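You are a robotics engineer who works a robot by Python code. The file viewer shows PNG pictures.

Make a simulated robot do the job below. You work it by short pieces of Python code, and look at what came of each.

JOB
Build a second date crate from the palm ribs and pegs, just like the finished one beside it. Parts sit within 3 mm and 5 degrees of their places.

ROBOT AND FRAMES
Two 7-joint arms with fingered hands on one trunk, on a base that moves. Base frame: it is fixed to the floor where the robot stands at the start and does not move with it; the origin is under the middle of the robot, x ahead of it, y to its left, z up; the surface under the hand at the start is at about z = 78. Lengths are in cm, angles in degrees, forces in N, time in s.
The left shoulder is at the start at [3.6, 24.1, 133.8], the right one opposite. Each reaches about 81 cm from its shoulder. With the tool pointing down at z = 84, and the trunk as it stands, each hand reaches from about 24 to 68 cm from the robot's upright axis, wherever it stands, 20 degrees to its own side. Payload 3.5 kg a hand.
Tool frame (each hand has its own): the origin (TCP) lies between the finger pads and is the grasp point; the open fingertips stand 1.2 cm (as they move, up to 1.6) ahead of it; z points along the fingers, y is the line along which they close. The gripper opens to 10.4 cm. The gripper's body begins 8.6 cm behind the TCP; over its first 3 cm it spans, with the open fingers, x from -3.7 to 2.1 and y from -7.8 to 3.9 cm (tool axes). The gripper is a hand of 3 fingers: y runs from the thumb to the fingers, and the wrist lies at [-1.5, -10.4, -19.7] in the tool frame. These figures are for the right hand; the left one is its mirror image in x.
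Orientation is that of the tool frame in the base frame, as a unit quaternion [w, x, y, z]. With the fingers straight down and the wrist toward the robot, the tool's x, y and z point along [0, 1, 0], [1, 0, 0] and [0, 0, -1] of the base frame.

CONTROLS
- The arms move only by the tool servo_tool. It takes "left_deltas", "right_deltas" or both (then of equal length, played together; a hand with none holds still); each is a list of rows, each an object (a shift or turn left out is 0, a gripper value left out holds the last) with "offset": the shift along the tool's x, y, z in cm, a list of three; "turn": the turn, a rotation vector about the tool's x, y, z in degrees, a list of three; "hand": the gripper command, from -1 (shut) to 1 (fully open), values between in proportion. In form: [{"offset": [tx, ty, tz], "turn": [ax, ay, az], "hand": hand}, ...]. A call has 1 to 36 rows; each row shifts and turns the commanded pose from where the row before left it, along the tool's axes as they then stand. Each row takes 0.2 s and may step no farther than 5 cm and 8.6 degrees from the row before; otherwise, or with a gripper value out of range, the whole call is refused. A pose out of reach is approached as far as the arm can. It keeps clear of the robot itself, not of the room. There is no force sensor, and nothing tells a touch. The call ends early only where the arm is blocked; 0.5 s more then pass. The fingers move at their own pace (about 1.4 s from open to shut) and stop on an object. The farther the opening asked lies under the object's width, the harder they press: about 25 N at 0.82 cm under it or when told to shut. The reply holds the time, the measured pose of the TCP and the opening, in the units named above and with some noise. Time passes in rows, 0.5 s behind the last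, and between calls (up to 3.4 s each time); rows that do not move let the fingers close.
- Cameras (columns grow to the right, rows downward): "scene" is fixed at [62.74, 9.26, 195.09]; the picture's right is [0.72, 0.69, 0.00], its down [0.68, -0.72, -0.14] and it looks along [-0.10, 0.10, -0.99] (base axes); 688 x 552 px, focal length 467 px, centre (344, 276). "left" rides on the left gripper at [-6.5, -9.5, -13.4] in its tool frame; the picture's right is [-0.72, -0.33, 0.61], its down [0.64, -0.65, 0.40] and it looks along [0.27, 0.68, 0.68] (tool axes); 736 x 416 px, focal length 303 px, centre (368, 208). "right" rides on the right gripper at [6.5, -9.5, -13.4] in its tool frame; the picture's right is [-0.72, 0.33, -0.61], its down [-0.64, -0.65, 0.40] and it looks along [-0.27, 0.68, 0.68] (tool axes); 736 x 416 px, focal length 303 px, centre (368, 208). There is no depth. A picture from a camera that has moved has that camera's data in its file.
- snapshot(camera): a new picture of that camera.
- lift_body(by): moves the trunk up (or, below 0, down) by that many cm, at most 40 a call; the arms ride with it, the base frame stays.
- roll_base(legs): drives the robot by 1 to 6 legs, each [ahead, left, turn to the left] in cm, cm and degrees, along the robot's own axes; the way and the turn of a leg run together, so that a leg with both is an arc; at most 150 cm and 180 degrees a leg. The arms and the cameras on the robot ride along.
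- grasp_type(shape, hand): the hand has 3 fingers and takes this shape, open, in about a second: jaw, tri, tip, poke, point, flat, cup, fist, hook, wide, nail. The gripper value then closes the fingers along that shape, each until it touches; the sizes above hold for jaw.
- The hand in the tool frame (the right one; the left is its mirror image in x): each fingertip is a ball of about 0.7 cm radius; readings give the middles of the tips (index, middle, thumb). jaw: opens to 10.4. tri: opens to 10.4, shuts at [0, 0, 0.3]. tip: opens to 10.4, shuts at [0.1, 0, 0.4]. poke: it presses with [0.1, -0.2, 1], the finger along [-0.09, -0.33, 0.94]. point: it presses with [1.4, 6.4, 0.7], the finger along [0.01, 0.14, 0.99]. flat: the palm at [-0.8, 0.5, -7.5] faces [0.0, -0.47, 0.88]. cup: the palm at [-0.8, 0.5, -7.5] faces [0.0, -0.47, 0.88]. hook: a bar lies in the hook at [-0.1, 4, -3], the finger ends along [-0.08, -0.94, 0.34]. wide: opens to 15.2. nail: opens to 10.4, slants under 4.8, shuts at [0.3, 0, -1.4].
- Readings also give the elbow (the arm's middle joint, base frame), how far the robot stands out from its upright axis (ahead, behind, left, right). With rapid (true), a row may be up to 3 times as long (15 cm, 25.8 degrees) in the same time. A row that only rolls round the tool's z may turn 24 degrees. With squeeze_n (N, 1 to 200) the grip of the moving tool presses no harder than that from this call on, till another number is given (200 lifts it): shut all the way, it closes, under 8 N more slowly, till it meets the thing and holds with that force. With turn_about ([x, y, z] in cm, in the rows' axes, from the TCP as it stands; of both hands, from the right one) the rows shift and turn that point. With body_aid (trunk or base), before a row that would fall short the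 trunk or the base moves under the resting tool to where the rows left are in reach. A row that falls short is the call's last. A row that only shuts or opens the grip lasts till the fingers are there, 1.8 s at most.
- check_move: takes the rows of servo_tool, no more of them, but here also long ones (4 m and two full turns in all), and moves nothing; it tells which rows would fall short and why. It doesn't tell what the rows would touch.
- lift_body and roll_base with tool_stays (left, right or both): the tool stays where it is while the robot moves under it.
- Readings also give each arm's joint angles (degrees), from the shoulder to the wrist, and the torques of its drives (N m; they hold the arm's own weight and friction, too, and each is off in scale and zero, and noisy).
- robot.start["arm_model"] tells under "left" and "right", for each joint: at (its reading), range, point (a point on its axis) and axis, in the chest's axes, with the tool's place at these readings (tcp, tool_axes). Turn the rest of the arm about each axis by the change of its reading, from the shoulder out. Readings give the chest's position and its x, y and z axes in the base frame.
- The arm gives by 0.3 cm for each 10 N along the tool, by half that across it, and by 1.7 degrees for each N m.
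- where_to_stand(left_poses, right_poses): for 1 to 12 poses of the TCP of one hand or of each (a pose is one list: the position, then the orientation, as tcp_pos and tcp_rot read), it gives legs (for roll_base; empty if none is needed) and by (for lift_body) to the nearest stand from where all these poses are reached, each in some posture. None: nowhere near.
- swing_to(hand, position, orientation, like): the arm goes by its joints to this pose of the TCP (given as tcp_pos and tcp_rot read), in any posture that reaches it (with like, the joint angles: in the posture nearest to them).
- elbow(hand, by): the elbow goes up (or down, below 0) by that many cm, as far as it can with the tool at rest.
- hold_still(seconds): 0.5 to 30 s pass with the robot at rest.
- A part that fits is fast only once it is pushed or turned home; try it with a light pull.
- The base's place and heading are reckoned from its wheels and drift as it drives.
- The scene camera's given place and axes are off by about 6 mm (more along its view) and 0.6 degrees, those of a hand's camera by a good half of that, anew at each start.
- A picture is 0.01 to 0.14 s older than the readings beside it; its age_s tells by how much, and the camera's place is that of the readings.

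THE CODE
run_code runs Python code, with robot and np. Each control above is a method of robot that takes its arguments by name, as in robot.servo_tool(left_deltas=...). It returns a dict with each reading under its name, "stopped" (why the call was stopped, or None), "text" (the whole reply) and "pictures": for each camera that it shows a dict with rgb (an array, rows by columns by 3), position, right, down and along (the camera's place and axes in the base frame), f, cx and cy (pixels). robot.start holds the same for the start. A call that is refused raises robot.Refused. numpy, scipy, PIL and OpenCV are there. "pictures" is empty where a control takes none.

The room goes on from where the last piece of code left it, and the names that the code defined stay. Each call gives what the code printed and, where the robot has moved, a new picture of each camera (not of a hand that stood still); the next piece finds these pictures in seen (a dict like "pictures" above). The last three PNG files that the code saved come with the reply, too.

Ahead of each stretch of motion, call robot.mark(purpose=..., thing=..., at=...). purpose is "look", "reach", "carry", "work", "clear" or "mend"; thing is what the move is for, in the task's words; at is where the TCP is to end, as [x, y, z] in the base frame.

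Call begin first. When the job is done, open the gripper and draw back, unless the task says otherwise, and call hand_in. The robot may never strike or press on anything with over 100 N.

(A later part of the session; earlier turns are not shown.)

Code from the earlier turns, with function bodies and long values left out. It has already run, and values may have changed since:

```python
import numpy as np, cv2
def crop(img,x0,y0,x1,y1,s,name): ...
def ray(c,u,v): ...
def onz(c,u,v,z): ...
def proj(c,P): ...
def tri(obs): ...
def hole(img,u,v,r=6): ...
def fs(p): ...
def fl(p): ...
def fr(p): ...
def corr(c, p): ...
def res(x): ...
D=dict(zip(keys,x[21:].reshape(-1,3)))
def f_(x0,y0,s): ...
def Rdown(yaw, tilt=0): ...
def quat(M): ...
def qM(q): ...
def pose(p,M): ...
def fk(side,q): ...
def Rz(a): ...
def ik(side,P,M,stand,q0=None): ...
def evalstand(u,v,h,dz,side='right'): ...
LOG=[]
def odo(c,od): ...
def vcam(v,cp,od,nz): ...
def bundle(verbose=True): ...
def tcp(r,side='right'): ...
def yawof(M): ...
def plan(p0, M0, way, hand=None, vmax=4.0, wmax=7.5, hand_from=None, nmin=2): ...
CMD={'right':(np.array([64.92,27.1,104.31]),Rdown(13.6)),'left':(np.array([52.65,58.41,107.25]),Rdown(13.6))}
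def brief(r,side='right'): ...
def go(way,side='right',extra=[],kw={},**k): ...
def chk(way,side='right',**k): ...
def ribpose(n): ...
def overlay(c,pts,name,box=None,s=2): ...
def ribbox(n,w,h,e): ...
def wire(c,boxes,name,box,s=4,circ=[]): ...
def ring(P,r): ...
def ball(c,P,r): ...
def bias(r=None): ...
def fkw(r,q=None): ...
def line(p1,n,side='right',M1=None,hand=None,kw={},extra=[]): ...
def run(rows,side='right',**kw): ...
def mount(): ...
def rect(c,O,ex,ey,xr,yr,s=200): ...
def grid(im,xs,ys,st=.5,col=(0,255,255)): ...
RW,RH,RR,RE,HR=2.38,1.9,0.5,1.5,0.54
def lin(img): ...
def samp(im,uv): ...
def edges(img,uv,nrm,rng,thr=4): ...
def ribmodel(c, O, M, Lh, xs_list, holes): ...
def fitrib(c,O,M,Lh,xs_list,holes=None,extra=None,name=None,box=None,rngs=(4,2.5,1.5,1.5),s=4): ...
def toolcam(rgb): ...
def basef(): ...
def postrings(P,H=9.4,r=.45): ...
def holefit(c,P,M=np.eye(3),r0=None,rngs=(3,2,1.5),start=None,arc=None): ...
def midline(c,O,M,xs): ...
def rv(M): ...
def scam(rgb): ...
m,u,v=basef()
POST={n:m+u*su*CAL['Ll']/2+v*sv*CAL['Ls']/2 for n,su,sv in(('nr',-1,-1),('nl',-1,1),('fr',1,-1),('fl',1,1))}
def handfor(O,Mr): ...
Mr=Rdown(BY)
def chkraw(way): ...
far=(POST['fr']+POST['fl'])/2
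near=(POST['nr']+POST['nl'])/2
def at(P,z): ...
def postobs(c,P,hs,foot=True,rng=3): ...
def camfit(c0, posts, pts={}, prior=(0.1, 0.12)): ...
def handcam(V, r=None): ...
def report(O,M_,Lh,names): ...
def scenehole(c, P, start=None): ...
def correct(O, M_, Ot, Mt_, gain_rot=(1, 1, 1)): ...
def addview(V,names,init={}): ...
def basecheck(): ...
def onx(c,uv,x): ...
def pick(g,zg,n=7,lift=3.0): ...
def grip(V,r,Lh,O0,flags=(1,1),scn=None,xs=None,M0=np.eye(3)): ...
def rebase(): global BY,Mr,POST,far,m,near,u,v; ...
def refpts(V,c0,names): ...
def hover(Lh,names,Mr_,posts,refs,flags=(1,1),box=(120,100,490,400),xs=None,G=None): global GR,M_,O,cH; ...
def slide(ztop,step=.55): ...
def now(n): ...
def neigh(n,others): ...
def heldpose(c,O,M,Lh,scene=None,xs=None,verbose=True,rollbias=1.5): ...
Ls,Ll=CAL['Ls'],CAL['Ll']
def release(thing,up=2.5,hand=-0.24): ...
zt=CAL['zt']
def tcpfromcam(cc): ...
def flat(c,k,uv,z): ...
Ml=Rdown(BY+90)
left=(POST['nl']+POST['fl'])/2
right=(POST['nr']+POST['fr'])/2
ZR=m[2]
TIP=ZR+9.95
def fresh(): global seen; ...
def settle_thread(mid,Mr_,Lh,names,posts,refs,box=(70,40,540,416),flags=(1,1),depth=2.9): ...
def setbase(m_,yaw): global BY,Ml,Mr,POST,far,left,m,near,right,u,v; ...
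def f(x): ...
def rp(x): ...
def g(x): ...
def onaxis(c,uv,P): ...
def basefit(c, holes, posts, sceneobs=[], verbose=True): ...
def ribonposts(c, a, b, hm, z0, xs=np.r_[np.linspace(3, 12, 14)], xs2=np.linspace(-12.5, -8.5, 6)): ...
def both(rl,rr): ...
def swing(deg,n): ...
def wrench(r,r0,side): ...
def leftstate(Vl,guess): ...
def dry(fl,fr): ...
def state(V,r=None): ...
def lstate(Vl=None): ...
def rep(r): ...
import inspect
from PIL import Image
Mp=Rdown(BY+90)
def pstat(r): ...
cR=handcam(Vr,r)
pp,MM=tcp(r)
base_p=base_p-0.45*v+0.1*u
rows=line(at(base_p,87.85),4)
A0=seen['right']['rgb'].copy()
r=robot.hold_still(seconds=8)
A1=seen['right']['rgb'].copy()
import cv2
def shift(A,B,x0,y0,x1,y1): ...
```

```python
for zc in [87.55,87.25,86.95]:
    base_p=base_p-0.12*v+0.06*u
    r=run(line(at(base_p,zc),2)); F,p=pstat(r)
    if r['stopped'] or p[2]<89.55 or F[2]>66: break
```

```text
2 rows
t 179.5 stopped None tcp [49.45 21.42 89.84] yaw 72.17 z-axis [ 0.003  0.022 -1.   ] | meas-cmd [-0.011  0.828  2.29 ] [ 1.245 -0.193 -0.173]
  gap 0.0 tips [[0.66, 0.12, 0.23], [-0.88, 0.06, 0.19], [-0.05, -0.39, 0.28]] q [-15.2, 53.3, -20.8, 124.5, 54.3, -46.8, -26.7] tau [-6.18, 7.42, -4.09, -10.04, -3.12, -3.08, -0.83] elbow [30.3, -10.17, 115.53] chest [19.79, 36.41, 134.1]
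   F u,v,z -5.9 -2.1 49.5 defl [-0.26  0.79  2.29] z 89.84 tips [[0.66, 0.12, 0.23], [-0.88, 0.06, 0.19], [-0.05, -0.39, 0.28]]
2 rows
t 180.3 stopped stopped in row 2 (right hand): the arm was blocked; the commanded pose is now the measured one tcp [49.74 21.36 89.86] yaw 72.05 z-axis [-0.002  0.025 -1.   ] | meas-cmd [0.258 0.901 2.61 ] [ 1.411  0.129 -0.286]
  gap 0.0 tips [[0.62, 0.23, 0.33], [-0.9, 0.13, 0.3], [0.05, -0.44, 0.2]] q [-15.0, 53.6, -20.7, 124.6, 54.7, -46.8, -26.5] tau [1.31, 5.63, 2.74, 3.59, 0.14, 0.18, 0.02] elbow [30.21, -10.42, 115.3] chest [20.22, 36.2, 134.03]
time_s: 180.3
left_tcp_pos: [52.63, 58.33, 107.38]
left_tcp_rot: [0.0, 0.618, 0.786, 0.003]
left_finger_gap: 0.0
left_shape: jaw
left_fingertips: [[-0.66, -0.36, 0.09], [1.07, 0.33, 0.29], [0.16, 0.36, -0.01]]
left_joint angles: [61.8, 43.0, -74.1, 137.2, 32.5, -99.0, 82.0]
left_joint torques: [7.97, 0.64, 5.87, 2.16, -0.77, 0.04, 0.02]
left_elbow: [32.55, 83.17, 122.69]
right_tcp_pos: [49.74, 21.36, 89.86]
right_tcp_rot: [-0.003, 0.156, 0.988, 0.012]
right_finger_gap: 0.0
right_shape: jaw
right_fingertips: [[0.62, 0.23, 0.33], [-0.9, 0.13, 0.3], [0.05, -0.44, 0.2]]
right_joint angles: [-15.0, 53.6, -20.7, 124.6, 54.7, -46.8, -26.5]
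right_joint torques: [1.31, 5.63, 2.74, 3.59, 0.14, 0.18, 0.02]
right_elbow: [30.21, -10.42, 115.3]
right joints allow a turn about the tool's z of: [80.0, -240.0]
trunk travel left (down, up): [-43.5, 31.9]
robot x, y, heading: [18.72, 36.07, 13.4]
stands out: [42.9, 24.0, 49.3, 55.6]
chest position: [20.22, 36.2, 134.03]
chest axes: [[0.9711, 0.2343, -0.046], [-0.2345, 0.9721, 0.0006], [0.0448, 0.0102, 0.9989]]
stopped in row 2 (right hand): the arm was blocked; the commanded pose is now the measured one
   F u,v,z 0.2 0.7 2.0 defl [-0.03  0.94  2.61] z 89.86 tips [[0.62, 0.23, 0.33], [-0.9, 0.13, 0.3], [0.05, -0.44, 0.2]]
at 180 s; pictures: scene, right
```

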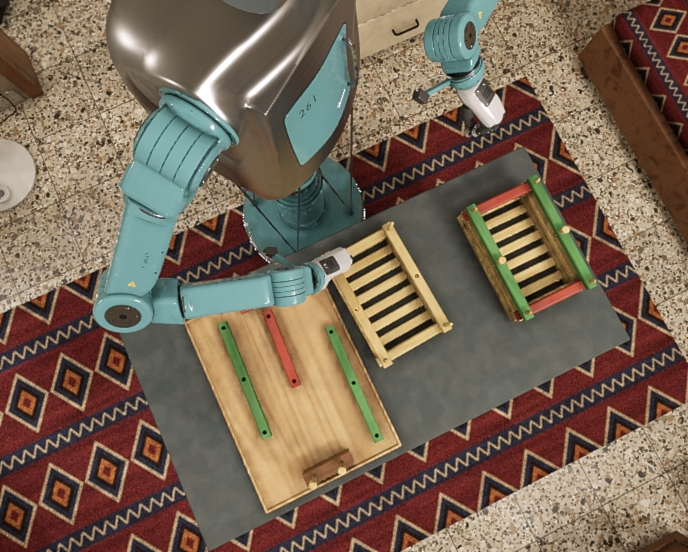

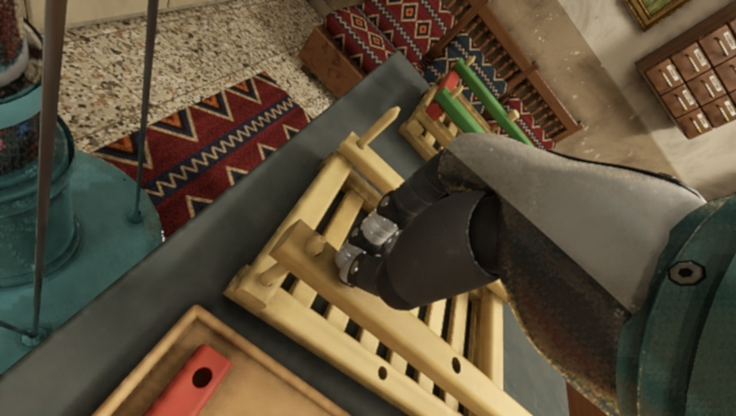

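```python
CMD['right']=tcp(LOG[-1]); CMD['left']=tcp(LOG[-1],'left')
fresh(); REF0=(seen['right']['rgb'].copy(),LOG[-1])
Pn=np.array([47.23,21.93,0.0]); C0=Pn+2.35*u
dirp=-0.34*v-0.02*u+np.array([0,0,-1.0])
def halfcycle(e,d=2.1,lift=True):
    P=C0+e*v
    rows=[]
    if lift: rows+=line(at(CMD['right'][0],90.15),1)
    rows+=line(at(P,90.1),2,M1=Mp)
    rows+=line(at(P,89.85),1)
    rows+=line(at(P,89.85)+d*dirp,5)
    return rows
def unload(e):
    return line(at(C0+e*v,89.85),3)
robot.mark(purpose="mend",thing="jammed plain long rib",at=[float(x) for x in at(C0-0.8*v,89.8)])
r=run(halfcycle(-0.8)); F,p=pstat(r); print('ecc',(p-C0)@v)
fresh(); crop(seen['right']['rgb'],215,200,395,330,7,'/tmp/a.png')
```

```text
9 rows
t 182.8 stopped None tcp [48.88 19.68 87.65] yaw 72.75 z-axis [ 0.004 -0.003 -1.   ] | meas-cmd [-0.09  -0.107 -0.1  ] [-0.148 -0.209  0.411]
  gap 0.0 tips [[0.68, 0.01, 0.4], [-0.9, 0.13, 0.3], [-0.1, -0.42, 0.21]] q [-17.5, 54.6, -21.6, 121.8, 54.6, -43.2, -29.6] tau [2.02, 5.84, 3.45, 4.49, 0.2, 0.34, 0.14] elbow [29.29, -10.6, 115.9] chest [19.9, 36.52, 133.96]
   F u,v,z 0.2 1.8 -2.1 defl [-0.05 -0.13 -0.1 ] z 87.65 tips [[0.68, 0.01, 0.4], [-0.9, 0.13, 0.3], [-0.1, -0.42, 0.21]]
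ecc -1.6434339024976563
at 183 s; pictures: scene, right, a.png
```

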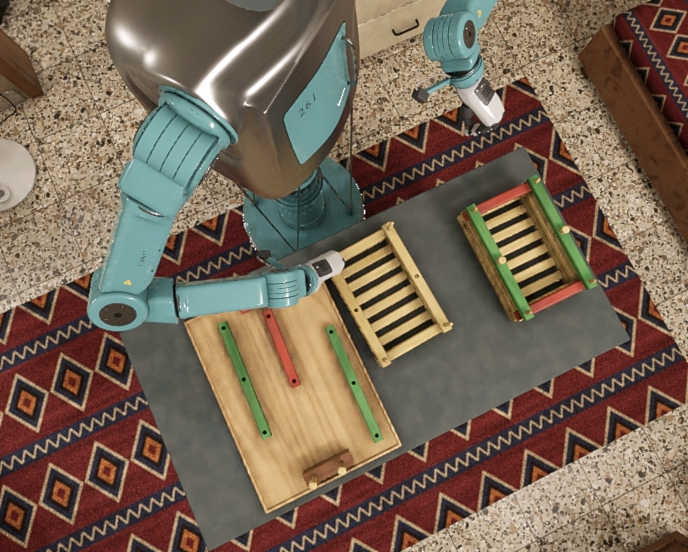

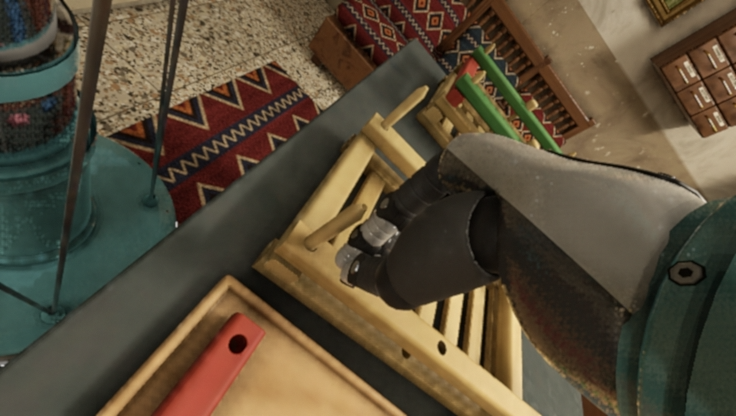

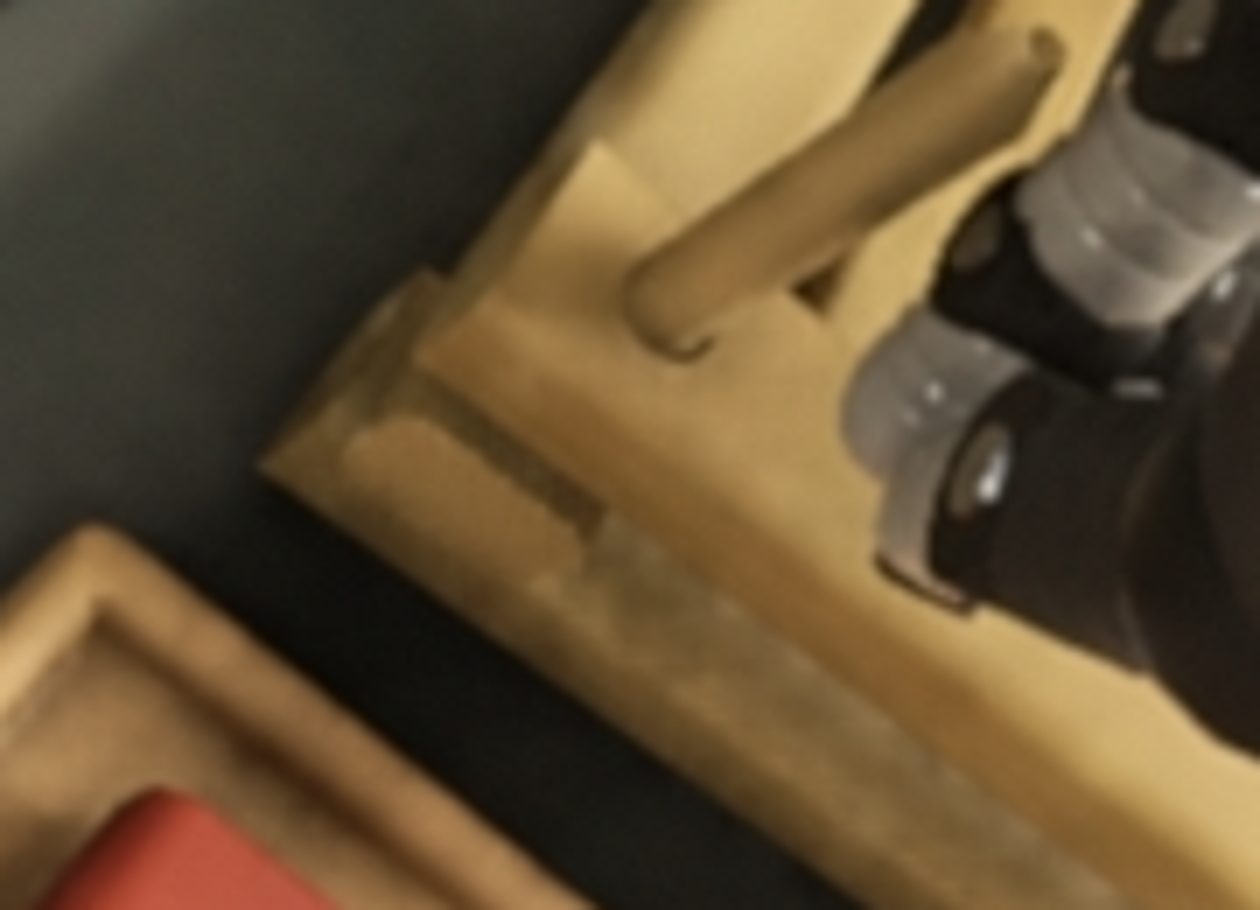

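```python
r=LOG[-1]; Vr=seen['right']; cR=handcam(Vr,r)
crop(Vr['rgb'],350,280,540,416,6,'/tmp/a.png')
h2=hole(Vr['rgb'],442,348,r=8); print(h2)
for z in [84.0,84.3,85]: print(z,onz(cR,h2[0],h2[1],z))
print('near hole',onz(cR,215+678/7-.5,200+305/7-.5,84.0),'tip',onz(cR,215+1046/7-.5,200+46/7-.5,89.95))
S=scam(seen['scene']['rgb'])
crop(seen['scene']['rgb'],315,215,465,375,7,'/tmp/b.png')
for n in POST: print(n,proj(S,at(POST[n],89.95)),proj(S,at(POST[n],84)))
print(proj(S,at(m+8.5*v,84.0)),proj(S,at(m-8.5*v,84.0)))
```

```text
[441.418 347.491]
84.0 [60.149 17.777 84.   ]
84.3 [59.796 17.683 84.3  ]
85 [58.971 17.465 85.   ]
near hole [47.325 21.814 84.   ] tip [47.237 21.862 89.95 ]
nr [328.557 256.699] [329.169 261.111]
nl [392.224 222.284] [389.575 228.406]
fr [386.131 360.275] [383.7   359.307]
fl [451.041 323.583] [445.224 324.556]
[417.006 275.801] [356.044 309.507]
at 183 s; pictures: a.png, b.png
```

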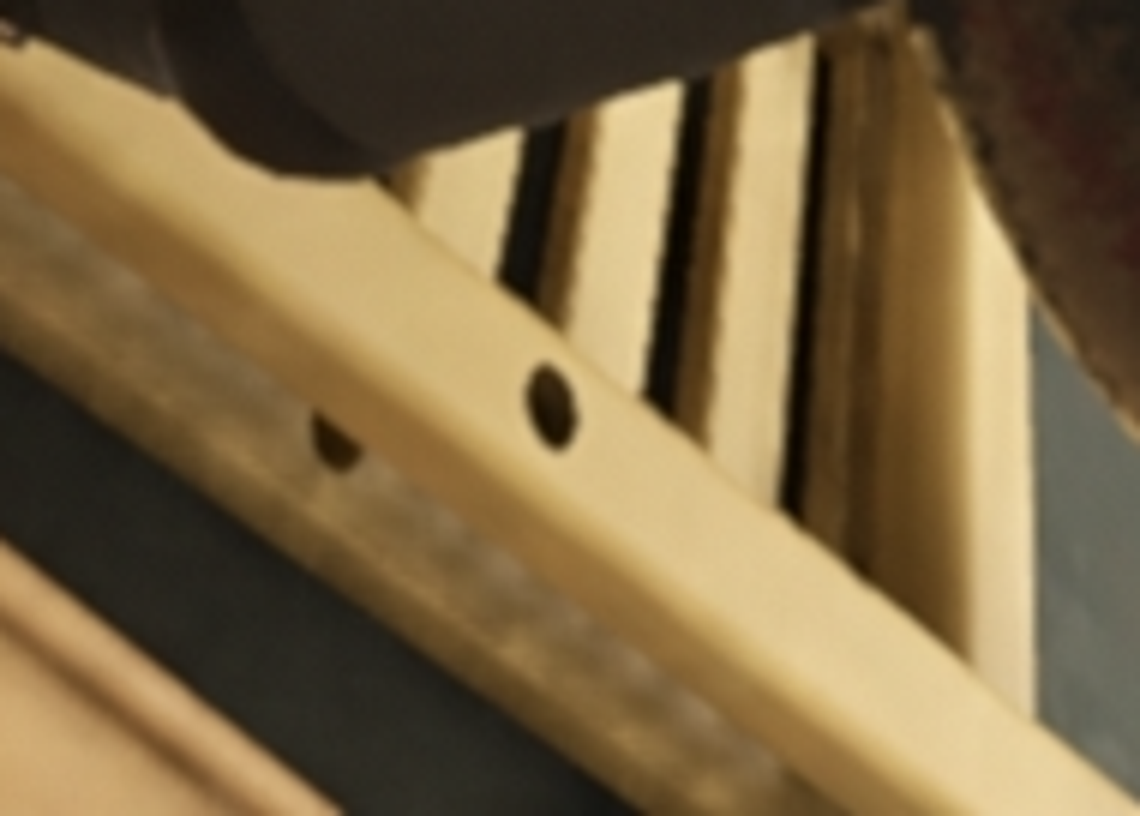

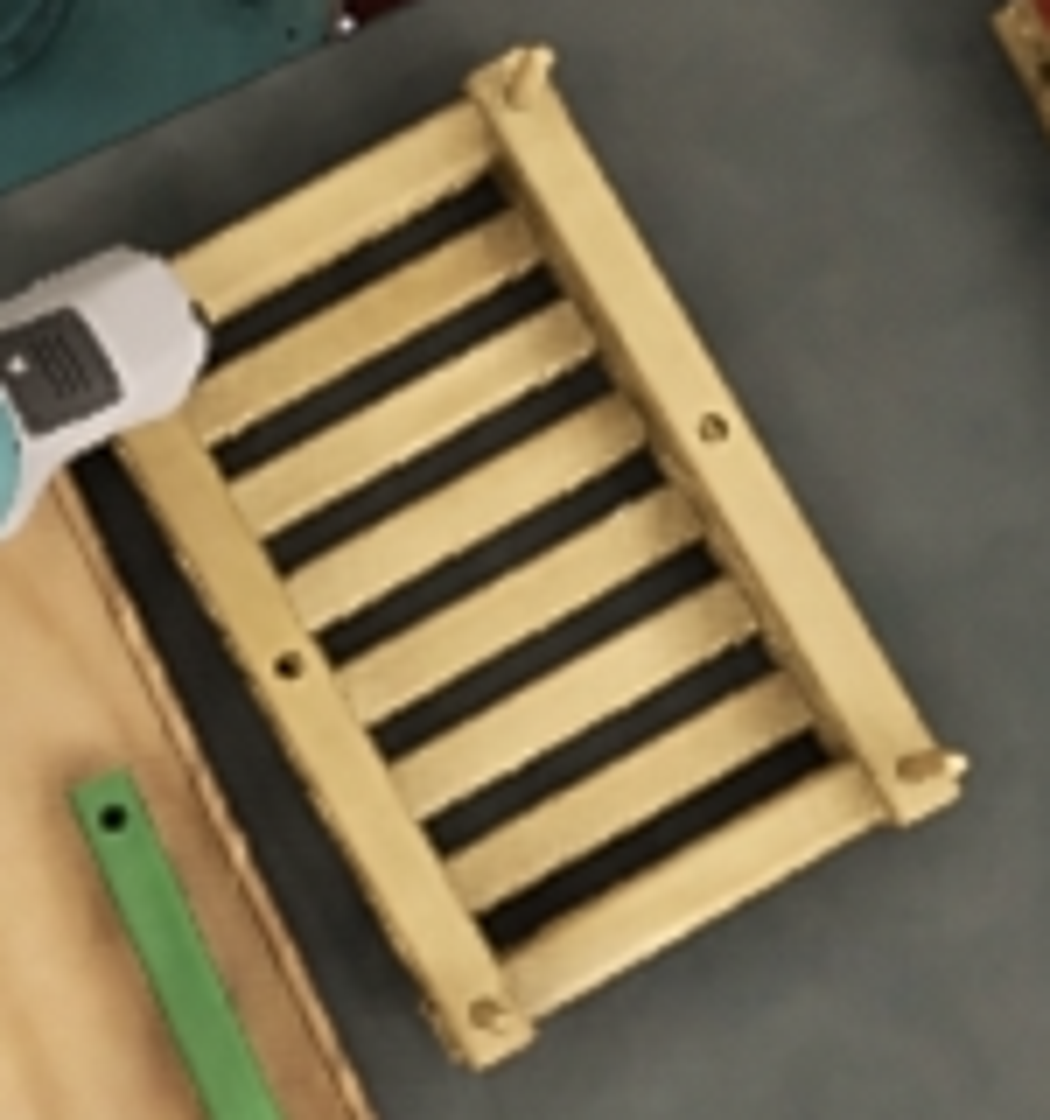

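```python
setbase(np.array([62.69,25.93,ZR]),-17.6)
print(POST,near,far,left,right,Mr,Ml)
import linecache
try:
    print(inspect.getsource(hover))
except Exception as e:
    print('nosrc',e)
import types
fs=[k for k,f in globals().items() if isinstance(f,types.FunctionType)]
print(fs)
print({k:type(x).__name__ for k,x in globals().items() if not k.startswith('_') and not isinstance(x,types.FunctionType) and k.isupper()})
```

```text
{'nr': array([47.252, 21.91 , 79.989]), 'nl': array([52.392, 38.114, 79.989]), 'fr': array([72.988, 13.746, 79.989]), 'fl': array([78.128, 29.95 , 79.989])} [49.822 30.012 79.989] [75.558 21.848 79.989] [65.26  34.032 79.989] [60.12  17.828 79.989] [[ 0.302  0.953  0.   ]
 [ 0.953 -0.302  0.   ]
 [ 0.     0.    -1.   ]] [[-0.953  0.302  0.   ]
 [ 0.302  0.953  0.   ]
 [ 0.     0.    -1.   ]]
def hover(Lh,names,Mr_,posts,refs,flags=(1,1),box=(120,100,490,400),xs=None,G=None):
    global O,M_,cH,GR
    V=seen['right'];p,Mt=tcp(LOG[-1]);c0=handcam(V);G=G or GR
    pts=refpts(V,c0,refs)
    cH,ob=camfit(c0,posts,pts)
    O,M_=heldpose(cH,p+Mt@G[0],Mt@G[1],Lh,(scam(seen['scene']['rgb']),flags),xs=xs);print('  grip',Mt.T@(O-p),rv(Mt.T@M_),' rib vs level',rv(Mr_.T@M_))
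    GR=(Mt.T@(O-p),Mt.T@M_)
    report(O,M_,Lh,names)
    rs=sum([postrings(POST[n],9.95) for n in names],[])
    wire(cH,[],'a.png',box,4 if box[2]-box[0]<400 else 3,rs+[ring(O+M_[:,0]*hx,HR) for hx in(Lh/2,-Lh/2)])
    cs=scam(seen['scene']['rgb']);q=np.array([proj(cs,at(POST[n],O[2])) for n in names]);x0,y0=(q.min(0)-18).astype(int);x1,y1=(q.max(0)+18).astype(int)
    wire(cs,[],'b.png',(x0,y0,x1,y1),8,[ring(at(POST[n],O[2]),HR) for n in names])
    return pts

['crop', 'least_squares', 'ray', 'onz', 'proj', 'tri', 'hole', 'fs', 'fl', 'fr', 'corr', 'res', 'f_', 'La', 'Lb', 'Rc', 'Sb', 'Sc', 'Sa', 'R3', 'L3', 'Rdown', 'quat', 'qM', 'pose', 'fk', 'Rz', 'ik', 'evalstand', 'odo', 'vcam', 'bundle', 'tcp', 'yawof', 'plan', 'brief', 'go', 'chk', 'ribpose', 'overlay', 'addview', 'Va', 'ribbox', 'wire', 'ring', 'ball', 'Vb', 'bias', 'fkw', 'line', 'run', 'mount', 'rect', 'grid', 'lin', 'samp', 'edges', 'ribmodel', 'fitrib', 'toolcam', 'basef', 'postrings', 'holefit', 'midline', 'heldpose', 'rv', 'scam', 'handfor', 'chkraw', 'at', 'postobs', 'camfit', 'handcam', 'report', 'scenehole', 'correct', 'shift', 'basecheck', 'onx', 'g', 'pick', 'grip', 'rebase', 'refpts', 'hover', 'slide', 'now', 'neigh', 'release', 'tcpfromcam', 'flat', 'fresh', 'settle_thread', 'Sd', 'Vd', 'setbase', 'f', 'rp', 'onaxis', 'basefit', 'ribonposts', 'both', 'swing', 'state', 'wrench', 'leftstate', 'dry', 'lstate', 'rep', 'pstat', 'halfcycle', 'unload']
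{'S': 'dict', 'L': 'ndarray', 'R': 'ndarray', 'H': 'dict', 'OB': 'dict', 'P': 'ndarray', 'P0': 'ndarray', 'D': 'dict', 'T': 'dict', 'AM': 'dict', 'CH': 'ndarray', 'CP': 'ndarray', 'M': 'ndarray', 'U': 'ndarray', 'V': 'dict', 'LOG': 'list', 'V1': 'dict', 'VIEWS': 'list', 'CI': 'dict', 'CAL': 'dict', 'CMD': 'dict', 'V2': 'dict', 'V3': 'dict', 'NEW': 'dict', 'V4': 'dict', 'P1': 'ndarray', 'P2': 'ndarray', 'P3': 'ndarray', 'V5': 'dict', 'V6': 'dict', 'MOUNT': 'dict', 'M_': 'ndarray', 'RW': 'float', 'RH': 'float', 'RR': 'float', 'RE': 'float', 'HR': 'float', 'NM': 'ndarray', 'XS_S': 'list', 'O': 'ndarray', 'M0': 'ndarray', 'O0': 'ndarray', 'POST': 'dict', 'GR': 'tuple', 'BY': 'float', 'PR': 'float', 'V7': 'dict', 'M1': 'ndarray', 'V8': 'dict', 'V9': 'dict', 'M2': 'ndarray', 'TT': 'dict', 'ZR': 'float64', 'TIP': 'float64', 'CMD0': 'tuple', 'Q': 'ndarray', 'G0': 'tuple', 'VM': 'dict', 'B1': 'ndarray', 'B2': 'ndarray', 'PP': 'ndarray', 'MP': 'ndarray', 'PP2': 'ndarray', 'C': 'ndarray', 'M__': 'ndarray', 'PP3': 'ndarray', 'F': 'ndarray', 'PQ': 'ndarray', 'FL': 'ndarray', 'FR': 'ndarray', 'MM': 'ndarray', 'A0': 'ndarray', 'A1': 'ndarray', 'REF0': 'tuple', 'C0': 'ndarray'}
at 183 s; pictures: none, as the robot has not moved
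```

```python
ks=[k for k in linecache.cache.keys() if k.startswith('<')]
print(len(ks),ks[:3],ks[-3:])
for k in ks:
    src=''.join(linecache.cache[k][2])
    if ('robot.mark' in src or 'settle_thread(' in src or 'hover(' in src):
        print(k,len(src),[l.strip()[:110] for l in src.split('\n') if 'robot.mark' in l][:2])
```

```text
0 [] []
at 183 s; pictures: none, as the robot has not moved
```

```python
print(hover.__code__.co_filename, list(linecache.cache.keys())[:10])
fresh()
for n in ['R1','G1','G2']:
    q=now(n); print(n,q,q['a']-D[n+'a'],q['b']-D[n+'b'])
crop(seen['scene']['rgb'],190,250,420,520,4,'/tmp/a.png')
for i,r_ in enumerate(LOG[:39]): print(i,r_['time_s'],r_['right_tcp_pos'],round(yawof(tcp(r_)[1]),1),r_['right_finger_gap'],r_['right_joint angles'])
```

```text
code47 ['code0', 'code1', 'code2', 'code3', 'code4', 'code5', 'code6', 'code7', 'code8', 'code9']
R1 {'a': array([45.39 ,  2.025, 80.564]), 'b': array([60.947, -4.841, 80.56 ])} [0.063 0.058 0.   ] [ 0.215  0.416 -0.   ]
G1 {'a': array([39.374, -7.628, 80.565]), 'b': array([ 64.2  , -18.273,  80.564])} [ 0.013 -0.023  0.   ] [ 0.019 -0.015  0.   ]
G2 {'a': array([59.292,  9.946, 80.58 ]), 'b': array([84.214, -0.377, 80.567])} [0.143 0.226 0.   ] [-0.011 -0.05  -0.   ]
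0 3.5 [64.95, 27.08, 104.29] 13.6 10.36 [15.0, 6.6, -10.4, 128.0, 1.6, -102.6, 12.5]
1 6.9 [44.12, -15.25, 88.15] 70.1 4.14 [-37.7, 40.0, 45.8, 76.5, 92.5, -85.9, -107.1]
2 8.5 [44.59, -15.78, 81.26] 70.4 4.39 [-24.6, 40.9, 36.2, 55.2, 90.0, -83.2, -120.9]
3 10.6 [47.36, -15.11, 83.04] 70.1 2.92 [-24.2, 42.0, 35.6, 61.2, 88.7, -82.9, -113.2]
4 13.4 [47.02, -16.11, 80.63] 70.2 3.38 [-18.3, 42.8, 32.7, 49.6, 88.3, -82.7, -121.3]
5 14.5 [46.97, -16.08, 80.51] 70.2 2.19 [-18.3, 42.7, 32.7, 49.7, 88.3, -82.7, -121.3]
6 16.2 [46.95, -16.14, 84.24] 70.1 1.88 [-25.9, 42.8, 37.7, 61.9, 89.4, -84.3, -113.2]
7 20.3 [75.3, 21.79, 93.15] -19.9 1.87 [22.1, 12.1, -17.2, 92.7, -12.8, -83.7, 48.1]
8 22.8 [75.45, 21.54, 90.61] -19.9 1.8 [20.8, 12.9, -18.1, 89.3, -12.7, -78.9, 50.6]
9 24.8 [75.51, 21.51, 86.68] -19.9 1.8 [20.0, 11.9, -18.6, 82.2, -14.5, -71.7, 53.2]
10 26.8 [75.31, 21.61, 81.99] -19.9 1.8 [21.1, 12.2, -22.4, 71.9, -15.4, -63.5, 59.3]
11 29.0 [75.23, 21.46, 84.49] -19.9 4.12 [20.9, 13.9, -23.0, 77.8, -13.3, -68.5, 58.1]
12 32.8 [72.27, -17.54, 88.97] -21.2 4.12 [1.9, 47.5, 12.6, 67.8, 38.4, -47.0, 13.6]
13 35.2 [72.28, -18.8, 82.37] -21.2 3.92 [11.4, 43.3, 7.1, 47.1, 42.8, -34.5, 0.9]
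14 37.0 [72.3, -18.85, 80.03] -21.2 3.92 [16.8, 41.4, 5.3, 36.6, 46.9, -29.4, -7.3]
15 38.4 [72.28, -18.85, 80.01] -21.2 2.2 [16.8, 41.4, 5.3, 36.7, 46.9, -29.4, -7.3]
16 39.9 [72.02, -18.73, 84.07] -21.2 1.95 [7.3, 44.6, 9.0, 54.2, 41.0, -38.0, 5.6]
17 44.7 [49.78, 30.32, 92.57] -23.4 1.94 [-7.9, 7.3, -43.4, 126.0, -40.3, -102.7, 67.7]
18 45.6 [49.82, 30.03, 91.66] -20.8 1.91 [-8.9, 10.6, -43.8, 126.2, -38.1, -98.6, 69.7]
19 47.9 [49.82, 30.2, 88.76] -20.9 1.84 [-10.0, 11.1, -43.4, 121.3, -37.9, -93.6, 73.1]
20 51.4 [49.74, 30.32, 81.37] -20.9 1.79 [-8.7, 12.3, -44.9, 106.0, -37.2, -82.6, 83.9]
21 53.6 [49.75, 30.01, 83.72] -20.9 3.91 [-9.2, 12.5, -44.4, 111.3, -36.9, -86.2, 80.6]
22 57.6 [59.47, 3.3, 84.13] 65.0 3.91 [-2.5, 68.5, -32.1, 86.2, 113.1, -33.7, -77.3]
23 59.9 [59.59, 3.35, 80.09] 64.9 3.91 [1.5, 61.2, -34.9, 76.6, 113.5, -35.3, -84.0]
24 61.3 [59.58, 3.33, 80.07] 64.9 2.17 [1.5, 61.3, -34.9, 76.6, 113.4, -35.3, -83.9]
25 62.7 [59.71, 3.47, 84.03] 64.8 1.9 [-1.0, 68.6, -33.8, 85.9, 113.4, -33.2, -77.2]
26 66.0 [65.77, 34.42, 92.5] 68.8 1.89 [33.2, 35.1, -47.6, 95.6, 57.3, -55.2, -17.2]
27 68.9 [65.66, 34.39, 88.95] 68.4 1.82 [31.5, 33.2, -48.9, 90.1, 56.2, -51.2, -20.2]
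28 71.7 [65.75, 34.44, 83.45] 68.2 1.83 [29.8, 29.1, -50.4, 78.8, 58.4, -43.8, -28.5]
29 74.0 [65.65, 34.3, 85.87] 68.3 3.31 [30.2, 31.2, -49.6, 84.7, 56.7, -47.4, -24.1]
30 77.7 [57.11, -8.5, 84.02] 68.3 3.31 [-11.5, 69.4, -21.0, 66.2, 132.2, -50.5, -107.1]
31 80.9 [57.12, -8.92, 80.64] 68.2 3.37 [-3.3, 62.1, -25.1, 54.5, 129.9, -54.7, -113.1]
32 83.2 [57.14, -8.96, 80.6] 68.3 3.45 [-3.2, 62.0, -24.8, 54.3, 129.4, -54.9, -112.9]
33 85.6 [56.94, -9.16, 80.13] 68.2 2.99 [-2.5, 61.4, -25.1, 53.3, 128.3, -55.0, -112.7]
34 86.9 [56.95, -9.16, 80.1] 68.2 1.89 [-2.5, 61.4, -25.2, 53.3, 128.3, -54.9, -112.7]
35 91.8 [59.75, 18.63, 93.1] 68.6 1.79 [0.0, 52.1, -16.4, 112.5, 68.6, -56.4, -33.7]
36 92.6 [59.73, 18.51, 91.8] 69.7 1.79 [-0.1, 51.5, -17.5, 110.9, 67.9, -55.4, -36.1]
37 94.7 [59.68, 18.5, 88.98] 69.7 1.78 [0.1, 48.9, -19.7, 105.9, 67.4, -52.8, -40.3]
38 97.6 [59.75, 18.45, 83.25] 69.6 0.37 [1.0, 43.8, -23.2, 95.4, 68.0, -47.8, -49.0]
at 183 s; pictures: a.png
```

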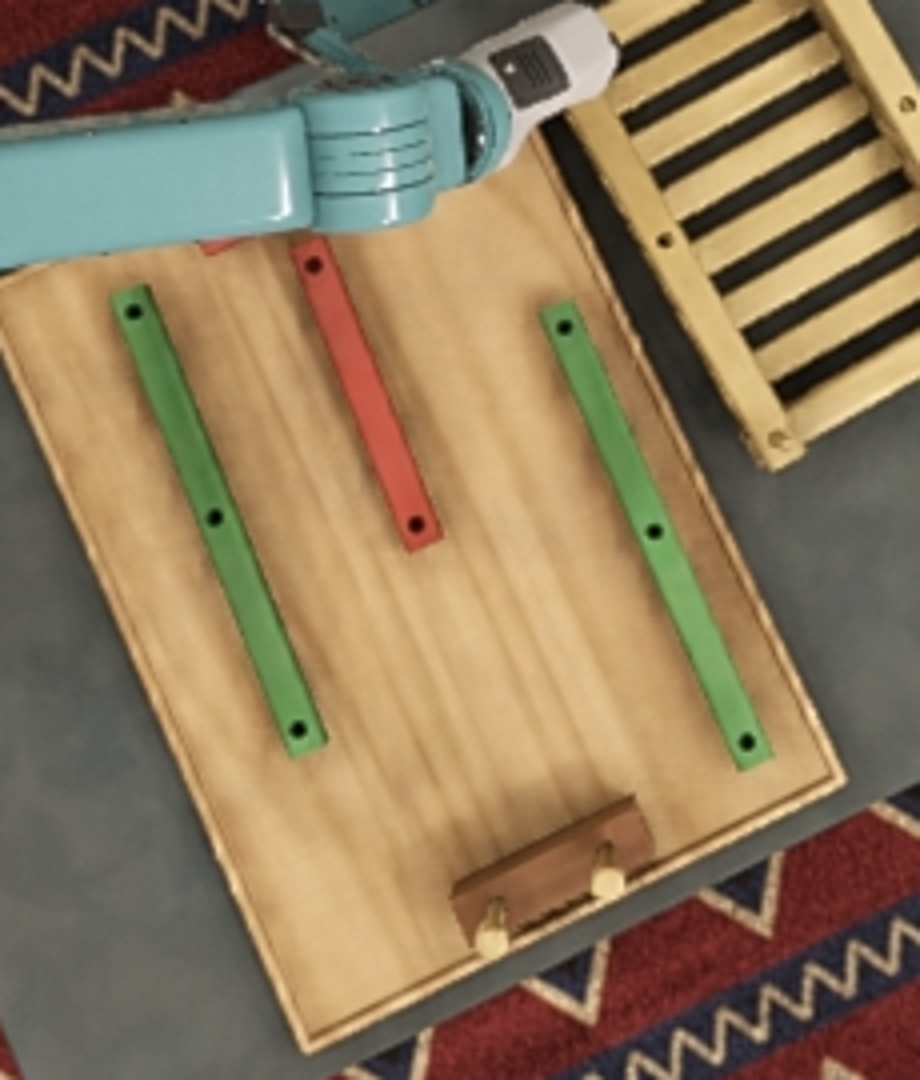

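```python
ks=[k for k in linecache.cache.keys() if k.startswith('code')]
for k in ks:
    i=int(k[4:])
    if 46<=i<=57:
        src=''.join(linecache.cache[k][2])
        # skip function bodies
        out=[];skip=False
        for l in src.split('\n'):
            if l.startswith('def '): skip=True; out.append(l); continue
            if skip and (l.startswith(' ') or not l.strip()): continue
            skip=False; out.append(l)
        print('#####',k); print('\n'.join(out))
```

```text
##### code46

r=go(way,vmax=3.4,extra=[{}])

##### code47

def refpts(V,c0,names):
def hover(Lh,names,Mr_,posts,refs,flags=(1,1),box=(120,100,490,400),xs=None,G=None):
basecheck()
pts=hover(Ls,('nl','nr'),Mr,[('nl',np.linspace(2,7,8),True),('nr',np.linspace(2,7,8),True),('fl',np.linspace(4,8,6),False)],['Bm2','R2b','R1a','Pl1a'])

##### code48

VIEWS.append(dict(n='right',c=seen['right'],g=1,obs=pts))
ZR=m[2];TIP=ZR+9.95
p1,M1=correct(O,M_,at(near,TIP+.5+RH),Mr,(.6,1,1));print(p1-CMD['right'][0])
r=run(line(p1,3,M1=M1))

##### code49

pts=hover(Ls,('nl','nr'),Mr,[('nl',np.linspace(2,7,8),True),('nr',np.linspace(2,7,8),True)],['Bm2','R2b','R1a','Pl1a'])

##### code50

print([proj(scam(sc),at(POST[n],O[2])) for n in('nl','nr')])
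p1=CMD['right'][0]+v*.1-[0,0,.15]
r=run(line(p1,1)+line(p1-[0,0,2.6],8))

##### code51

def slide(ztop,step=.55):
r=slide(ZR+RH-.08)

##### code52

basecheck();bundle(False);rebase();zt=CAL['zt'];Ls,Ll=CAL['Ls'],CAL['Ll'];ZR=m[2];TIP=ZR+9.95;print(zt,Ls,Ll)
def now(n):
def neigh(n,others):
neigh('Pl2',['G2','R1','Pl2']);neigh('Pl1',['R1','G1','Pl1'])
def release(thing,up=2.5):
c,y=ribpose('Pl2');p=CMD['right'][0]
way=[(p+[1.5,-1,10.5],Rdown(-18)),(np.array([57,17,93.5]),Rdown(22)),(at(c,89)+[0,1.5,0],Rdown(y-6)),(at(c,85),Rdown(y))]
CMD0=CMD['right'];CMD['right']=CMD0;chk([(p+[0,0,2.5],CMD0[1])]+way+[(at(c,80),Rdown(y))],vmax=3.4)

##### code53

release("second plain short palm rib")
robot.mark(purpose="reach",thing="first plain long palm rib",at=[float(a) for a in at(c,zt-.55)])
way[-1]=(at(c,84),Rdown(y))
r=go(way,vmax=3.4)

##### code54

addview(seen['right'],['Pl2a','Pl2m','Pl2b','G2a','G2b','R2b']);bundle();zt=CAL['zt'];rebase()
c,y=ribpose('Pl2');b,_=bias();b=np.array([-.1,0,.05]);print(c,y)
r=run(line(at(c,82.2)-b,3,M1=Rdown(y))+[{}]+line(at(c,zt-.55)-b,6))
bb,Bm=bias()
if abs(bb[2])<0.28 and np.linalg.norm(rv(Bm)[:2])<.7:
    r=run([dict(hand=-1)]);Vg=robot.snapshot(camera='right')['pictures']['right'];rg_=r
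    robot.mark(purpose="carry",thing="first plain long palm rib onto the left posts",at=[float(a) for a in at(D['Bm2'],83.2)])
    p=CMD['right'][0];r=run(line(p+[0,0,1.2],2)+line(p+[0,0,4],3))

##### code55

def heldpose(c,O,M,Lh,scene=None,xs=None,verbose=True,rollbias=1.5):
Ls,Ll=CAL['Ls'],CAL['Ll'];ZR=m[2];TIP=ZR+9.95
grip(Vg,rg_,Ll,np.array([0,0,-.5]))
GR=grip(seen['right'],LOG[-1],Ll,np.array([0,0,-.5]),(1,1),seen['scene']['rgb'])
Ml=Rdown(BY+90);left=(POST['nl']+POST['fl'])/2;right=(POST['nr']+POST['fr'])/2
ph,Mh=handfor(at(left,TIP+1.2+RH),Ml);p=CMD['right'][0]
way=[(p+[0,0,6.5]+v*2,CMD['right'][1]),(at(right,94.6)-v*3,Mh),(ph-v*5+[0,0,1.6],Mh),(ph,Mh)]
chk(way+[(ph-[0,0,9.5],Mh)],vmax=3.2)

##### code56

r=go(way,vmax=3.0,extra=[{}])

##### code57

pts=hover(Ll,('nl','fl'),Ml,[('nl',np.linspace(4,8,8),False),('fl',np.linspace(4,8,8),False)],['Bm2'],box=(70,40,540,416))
at 183 s; pictures: none, as the robot has not moved
```

```python
q=now('R1'); c=(q['a']+q['b'])/2; d=q['b']-q['a']; y=np.degrees(np.arctan2(d[1],d[0]))+90; print(c,y)
p=CMD['right'][0]
way=[(p+[0.3,-5,0.3],Rdown(71)),(at(c,86)+[-0.5,4,0],Rdown(y+1)),(at(c,83.8),Rdown(y))]
chk(way+[(at(c,80),Rdown(y))],vmax=3.2)
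robot.mark(purpose="reach",thing="first red palm rib",at=[float(a) for a in at(c,zt-.55)])
r=go(way,vmax=3.2,hand=-0.24,hand_from=-1)
```

```text
[53.167 -1.409 80.562] 66.18747425811917
11 every row is in reach
right fingertips at the last pose, as now bent (base frame): [[52.6, -1.0, 79.5], [54.1, -1.7, 79.6], [53.2, -1.8, 79.7]]
10 rows
t 185.2 stopped None tcp [53.27 -1.21 83.7 ] yaw 66.46 z-axis [ 0.003  0.004 -1.   ] | meas-cmd [ 0.103  0.199 -0.1  ] [ 0.201 -0.159  0.271]
  gap 3.59 tips [[0.57, 2.58, 0.31], [-1.16, 2.75, 0.4], [0.03, -2.74, 0.28]] q [-31.8, 62.7, -1.4, 88.6, 111.9, -40.4, -88.3] tau [1.15, 9.68, 4.29, 1.9, 0.4, -0.1, 0.06] elbow [28.8, -13.99, 120.92] chest [20.15, 36.36, 133.97]
at 185 s; pictures: scene, right
```

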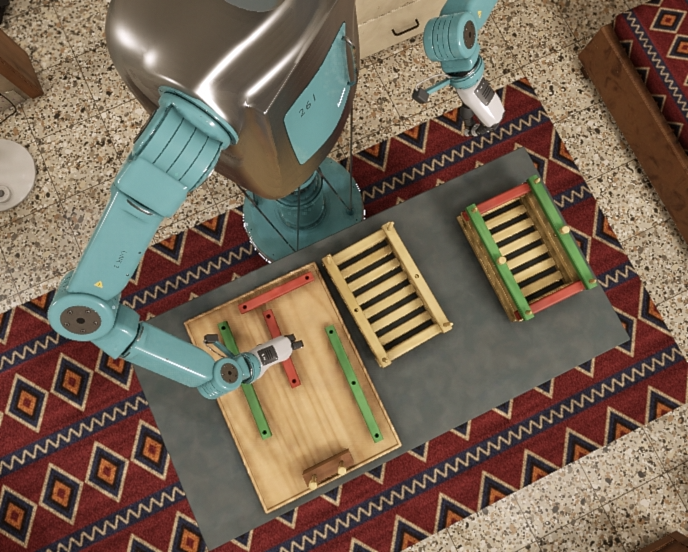

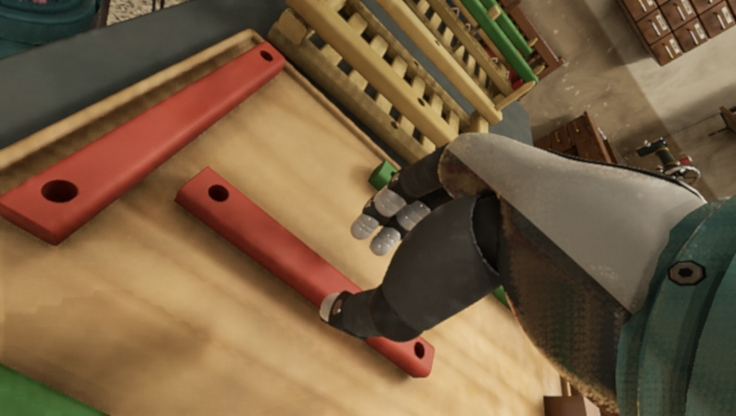

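```python
r=LOG[-1]; V=seen['right']; cR=handcam(V,r)
ha=holefit(cR,q['a'],start=hole(V['rgb'],218,192,14))[0]; hb=holefit(cR,q['b'],start=hole(V['rgb'],419,349,10))[0]
A=onz(cR,*ha,zt); B=onz(cR,*hb,zt); print(A,B,A-q['a'],B-q['b'],np.linalg.norm(A-B))
for k,uv,rr_ in [('R2a',(59,191),22),('R2b',(266,55),8)]:
    h=hole(V['rgb'],*uv,rr_); print(k,onz(cR,*h,zt)-D[k])
c2=((A+B)/2+c)/2; d=B-A; y2=(np.degrees(np.arctan2(d[1],d[0]))+90+y)/2; print(c2,y2)
if np.linalg.norm(c2-c)<0.3:
    b=np.array([0.05,0.1,-0.05])
    r=run(line(at(c2,82.2)-b,4,M1=Rdown(y2-0.15))+line(at(c2,zt-.55)-b,6))
    bb,Bm=bias()
    if abs(bb[2])<0.28 and np.linalg.norm(rv(Bm)[:2])<.7:
        r=run([dict(hand=-1)]);Vg=robot.snapshot(camera='right')['pictures']['right'];rg_=r
```

```text
[45.441  2.149 80.563] [61.005 -4.764 80.563] [ 0.054  0.124 -0.001] [0.056 0.078 0.003] 17.03040182045093
R2a [0.051 0.077 0.002]
R2b [0.064 0.08  0.013]
[53.195 -1.358 80.562] 66.11855230778227
10 rows
t 187.5 stopped None tcp [53.3  -1.46 79.96] yaw 65.99 z-axis [ 0.     0.002 -1.   ] | meas-cmd [ 0.155 -0.002 -0.103] [ 0.112 -0.024  0.018]
  gap 3.59 tips [[0.57, 2.58, 0.31], [-1.16, 2.75, 0.4], [0.03, -2.74, 0.28]] q [-23.5, 56.5, -6.5, 79.7, 109.7, -43.1, -93.0] tau [2.14, 9.18, 3.93, 2.0, 0.35, -0.14, 0.07] elbow [28.96, -12.08, 117.33] chest [20.15, 36.36, 133.97]
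1 rows
t 189.0 stopped None tcp [53.31 -1.48 79.97] yaw 65.99 z-axis [ 0.002  0.002 -1.   ] | meas-cmd [ 0.165 -0.022 -0.093] [ 0.088 -0.136  0.018]
  gap 1.73 tips [[0.69, 1.59, 0.38], [-1.01, 1.72, 0.39], [-0.11, -1.64, 0.32]] q [-23.5, 56.6, -6.5, 79.7, 109.6, -43.0, -93.0] tau [2.31, 9.17, 4.06, 2.46, 0.5, -0.11, 0.1] elbow [28.96, -12.08, 117.33] chest [20.15, 36.35, 133.97]
at 189 s; pictures: scene, right
```

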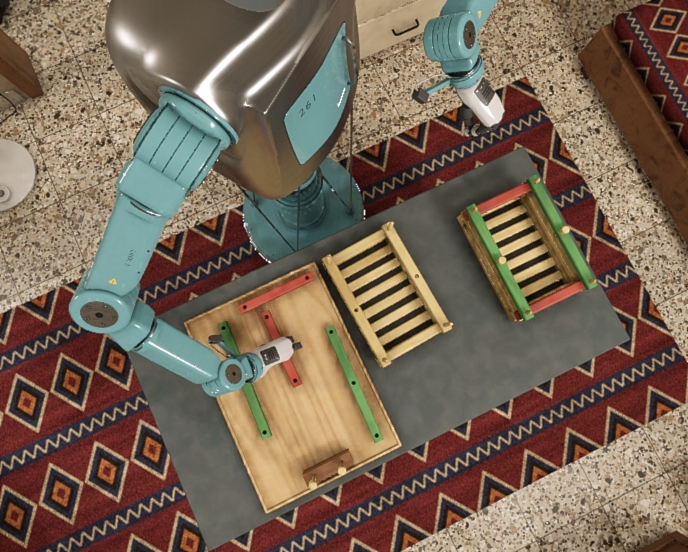

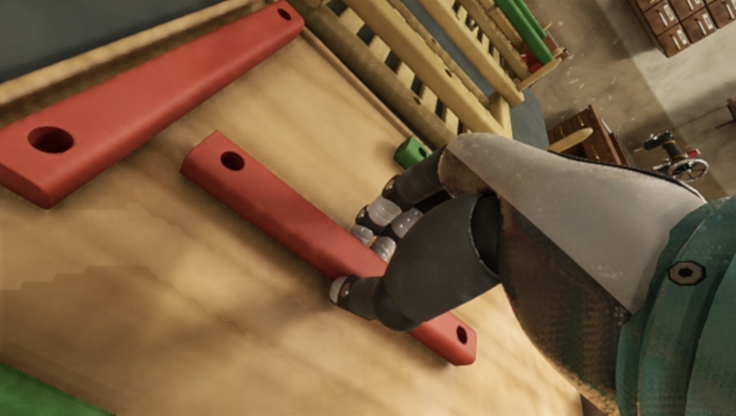

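```python
fresh()
GR=grip(seen['right'],LOG[-1],Ls,np.array([0,0,-.55]),(1,1),seen['scene']['rgb'])
ph,Mh=handfor(at(far,TIP+1.3+RH),Mr);p=CMD['right'][0]; M0_=CMD['right'][1]
print(ph,yawof(Mh),rv(Mr.T@Mh))
Mh=Rdown(yawof(Mh))
way=[(p+[0,0,1.3],M0_),(p+[0.8,0.8,6],Rdown(62)),(np.array([61.5,6.5,93.3]),Rdown(35)),(np.array([72.5,17.5,94.3]),Rdown(-8)),(ph,Mh)]
chk(way+[(ph-[0,0,7.2],Mh)],vmax=3.2)
```

```text
res [-0.09 -0.07  0.17  0.19  0.02  0.06  0.51  0.14 -0.  ] nmid 14 hand px [[232.3, 160.5], [461.6, 334.5]] scene px [[266.1, 316.6], [294.6, 380.1]]
  grip [ 0.112 -0.025 -0.725] [ 1.496  0.441 -2.976]
[75.558 21.723 92.416] -20.57129669999804 [-1.496 -0.441  2.976]
19 every row is in reach
right fingertips at the last pose, as now bent (base frame): [[77.3, 21.9, 84.7], [76.8, 20.3, 84.7], [74.1, 22.3, 84.8]]
at 189 s; pictures: scene
```

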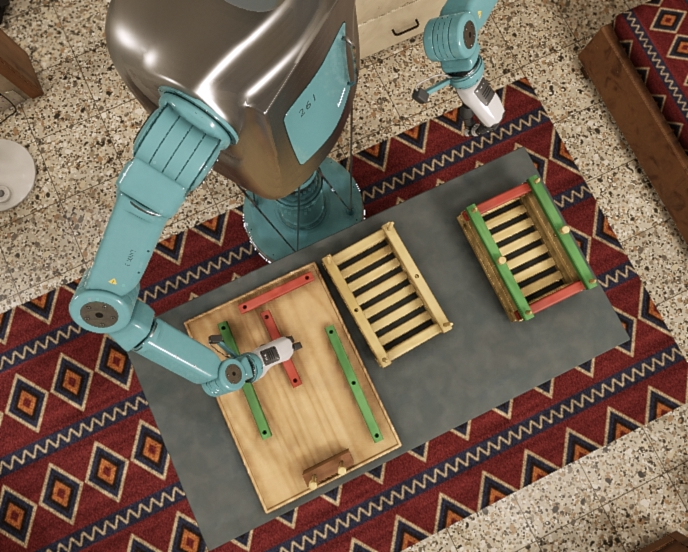

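```python
robot.mark(purpose="carry",thing="first red palm rib onto the far posts",at=[float(a) for a in at(ph,85.4)])
r=go(way,vmax=3.0,extra=[{}])
fresh()
D['Bm1']=at(right,84.0); D['Bm2']=at(left,84.0)
cR=handcam(seen['right'])
for n in POST: print(n,proj(cR,at(POST[n],89.95)),proj(cR,at(POST[n],84)))
print(proj(cR,D['Bm1']),proj(cR,D['Bm2']))
Image.fromarray(seen['right']['rgb']).resize((1472,832),Image.LANCZOS).save('/tmp/right.png')
```

```text
17 rows
t 192.7 stopped None tcp [75.66 21.99 92.33] yaw -20.2 z-axis [ 0.001 -0.004 -1.   ] | meas-cmd [ 0.102  0.267 -0.086] [-0.254 -0.036  0.368]
  gap 1.7 tips [[0.69, 1.59, 0.38], [-1.11, 1.76, 0.46], [0.12, -1.63, 0.31]] q [24.4, 18.5, -24.1, 91.2, -5.4, -82.9, 55.8] tau [10.39, 1.77, 2.27, 5.32, -0.49, 0.43, 0.11] elbow [42.4, 8.56, 107.98] chest [20.16, 36.38, 133.94]
nr [  51.974 2636.614] [  73.163 1431.987]
nl [ 3362.759 -3049.05 ] [-2129.073  2723.341]
fr [427.852 341.53 ] [375.155 349.018]
fl [218.419 191.863] [193.596 230.484]
[306.852 593.958] [-48.765 490.603]
at 193 s; pictures: scene, right, right.png
```

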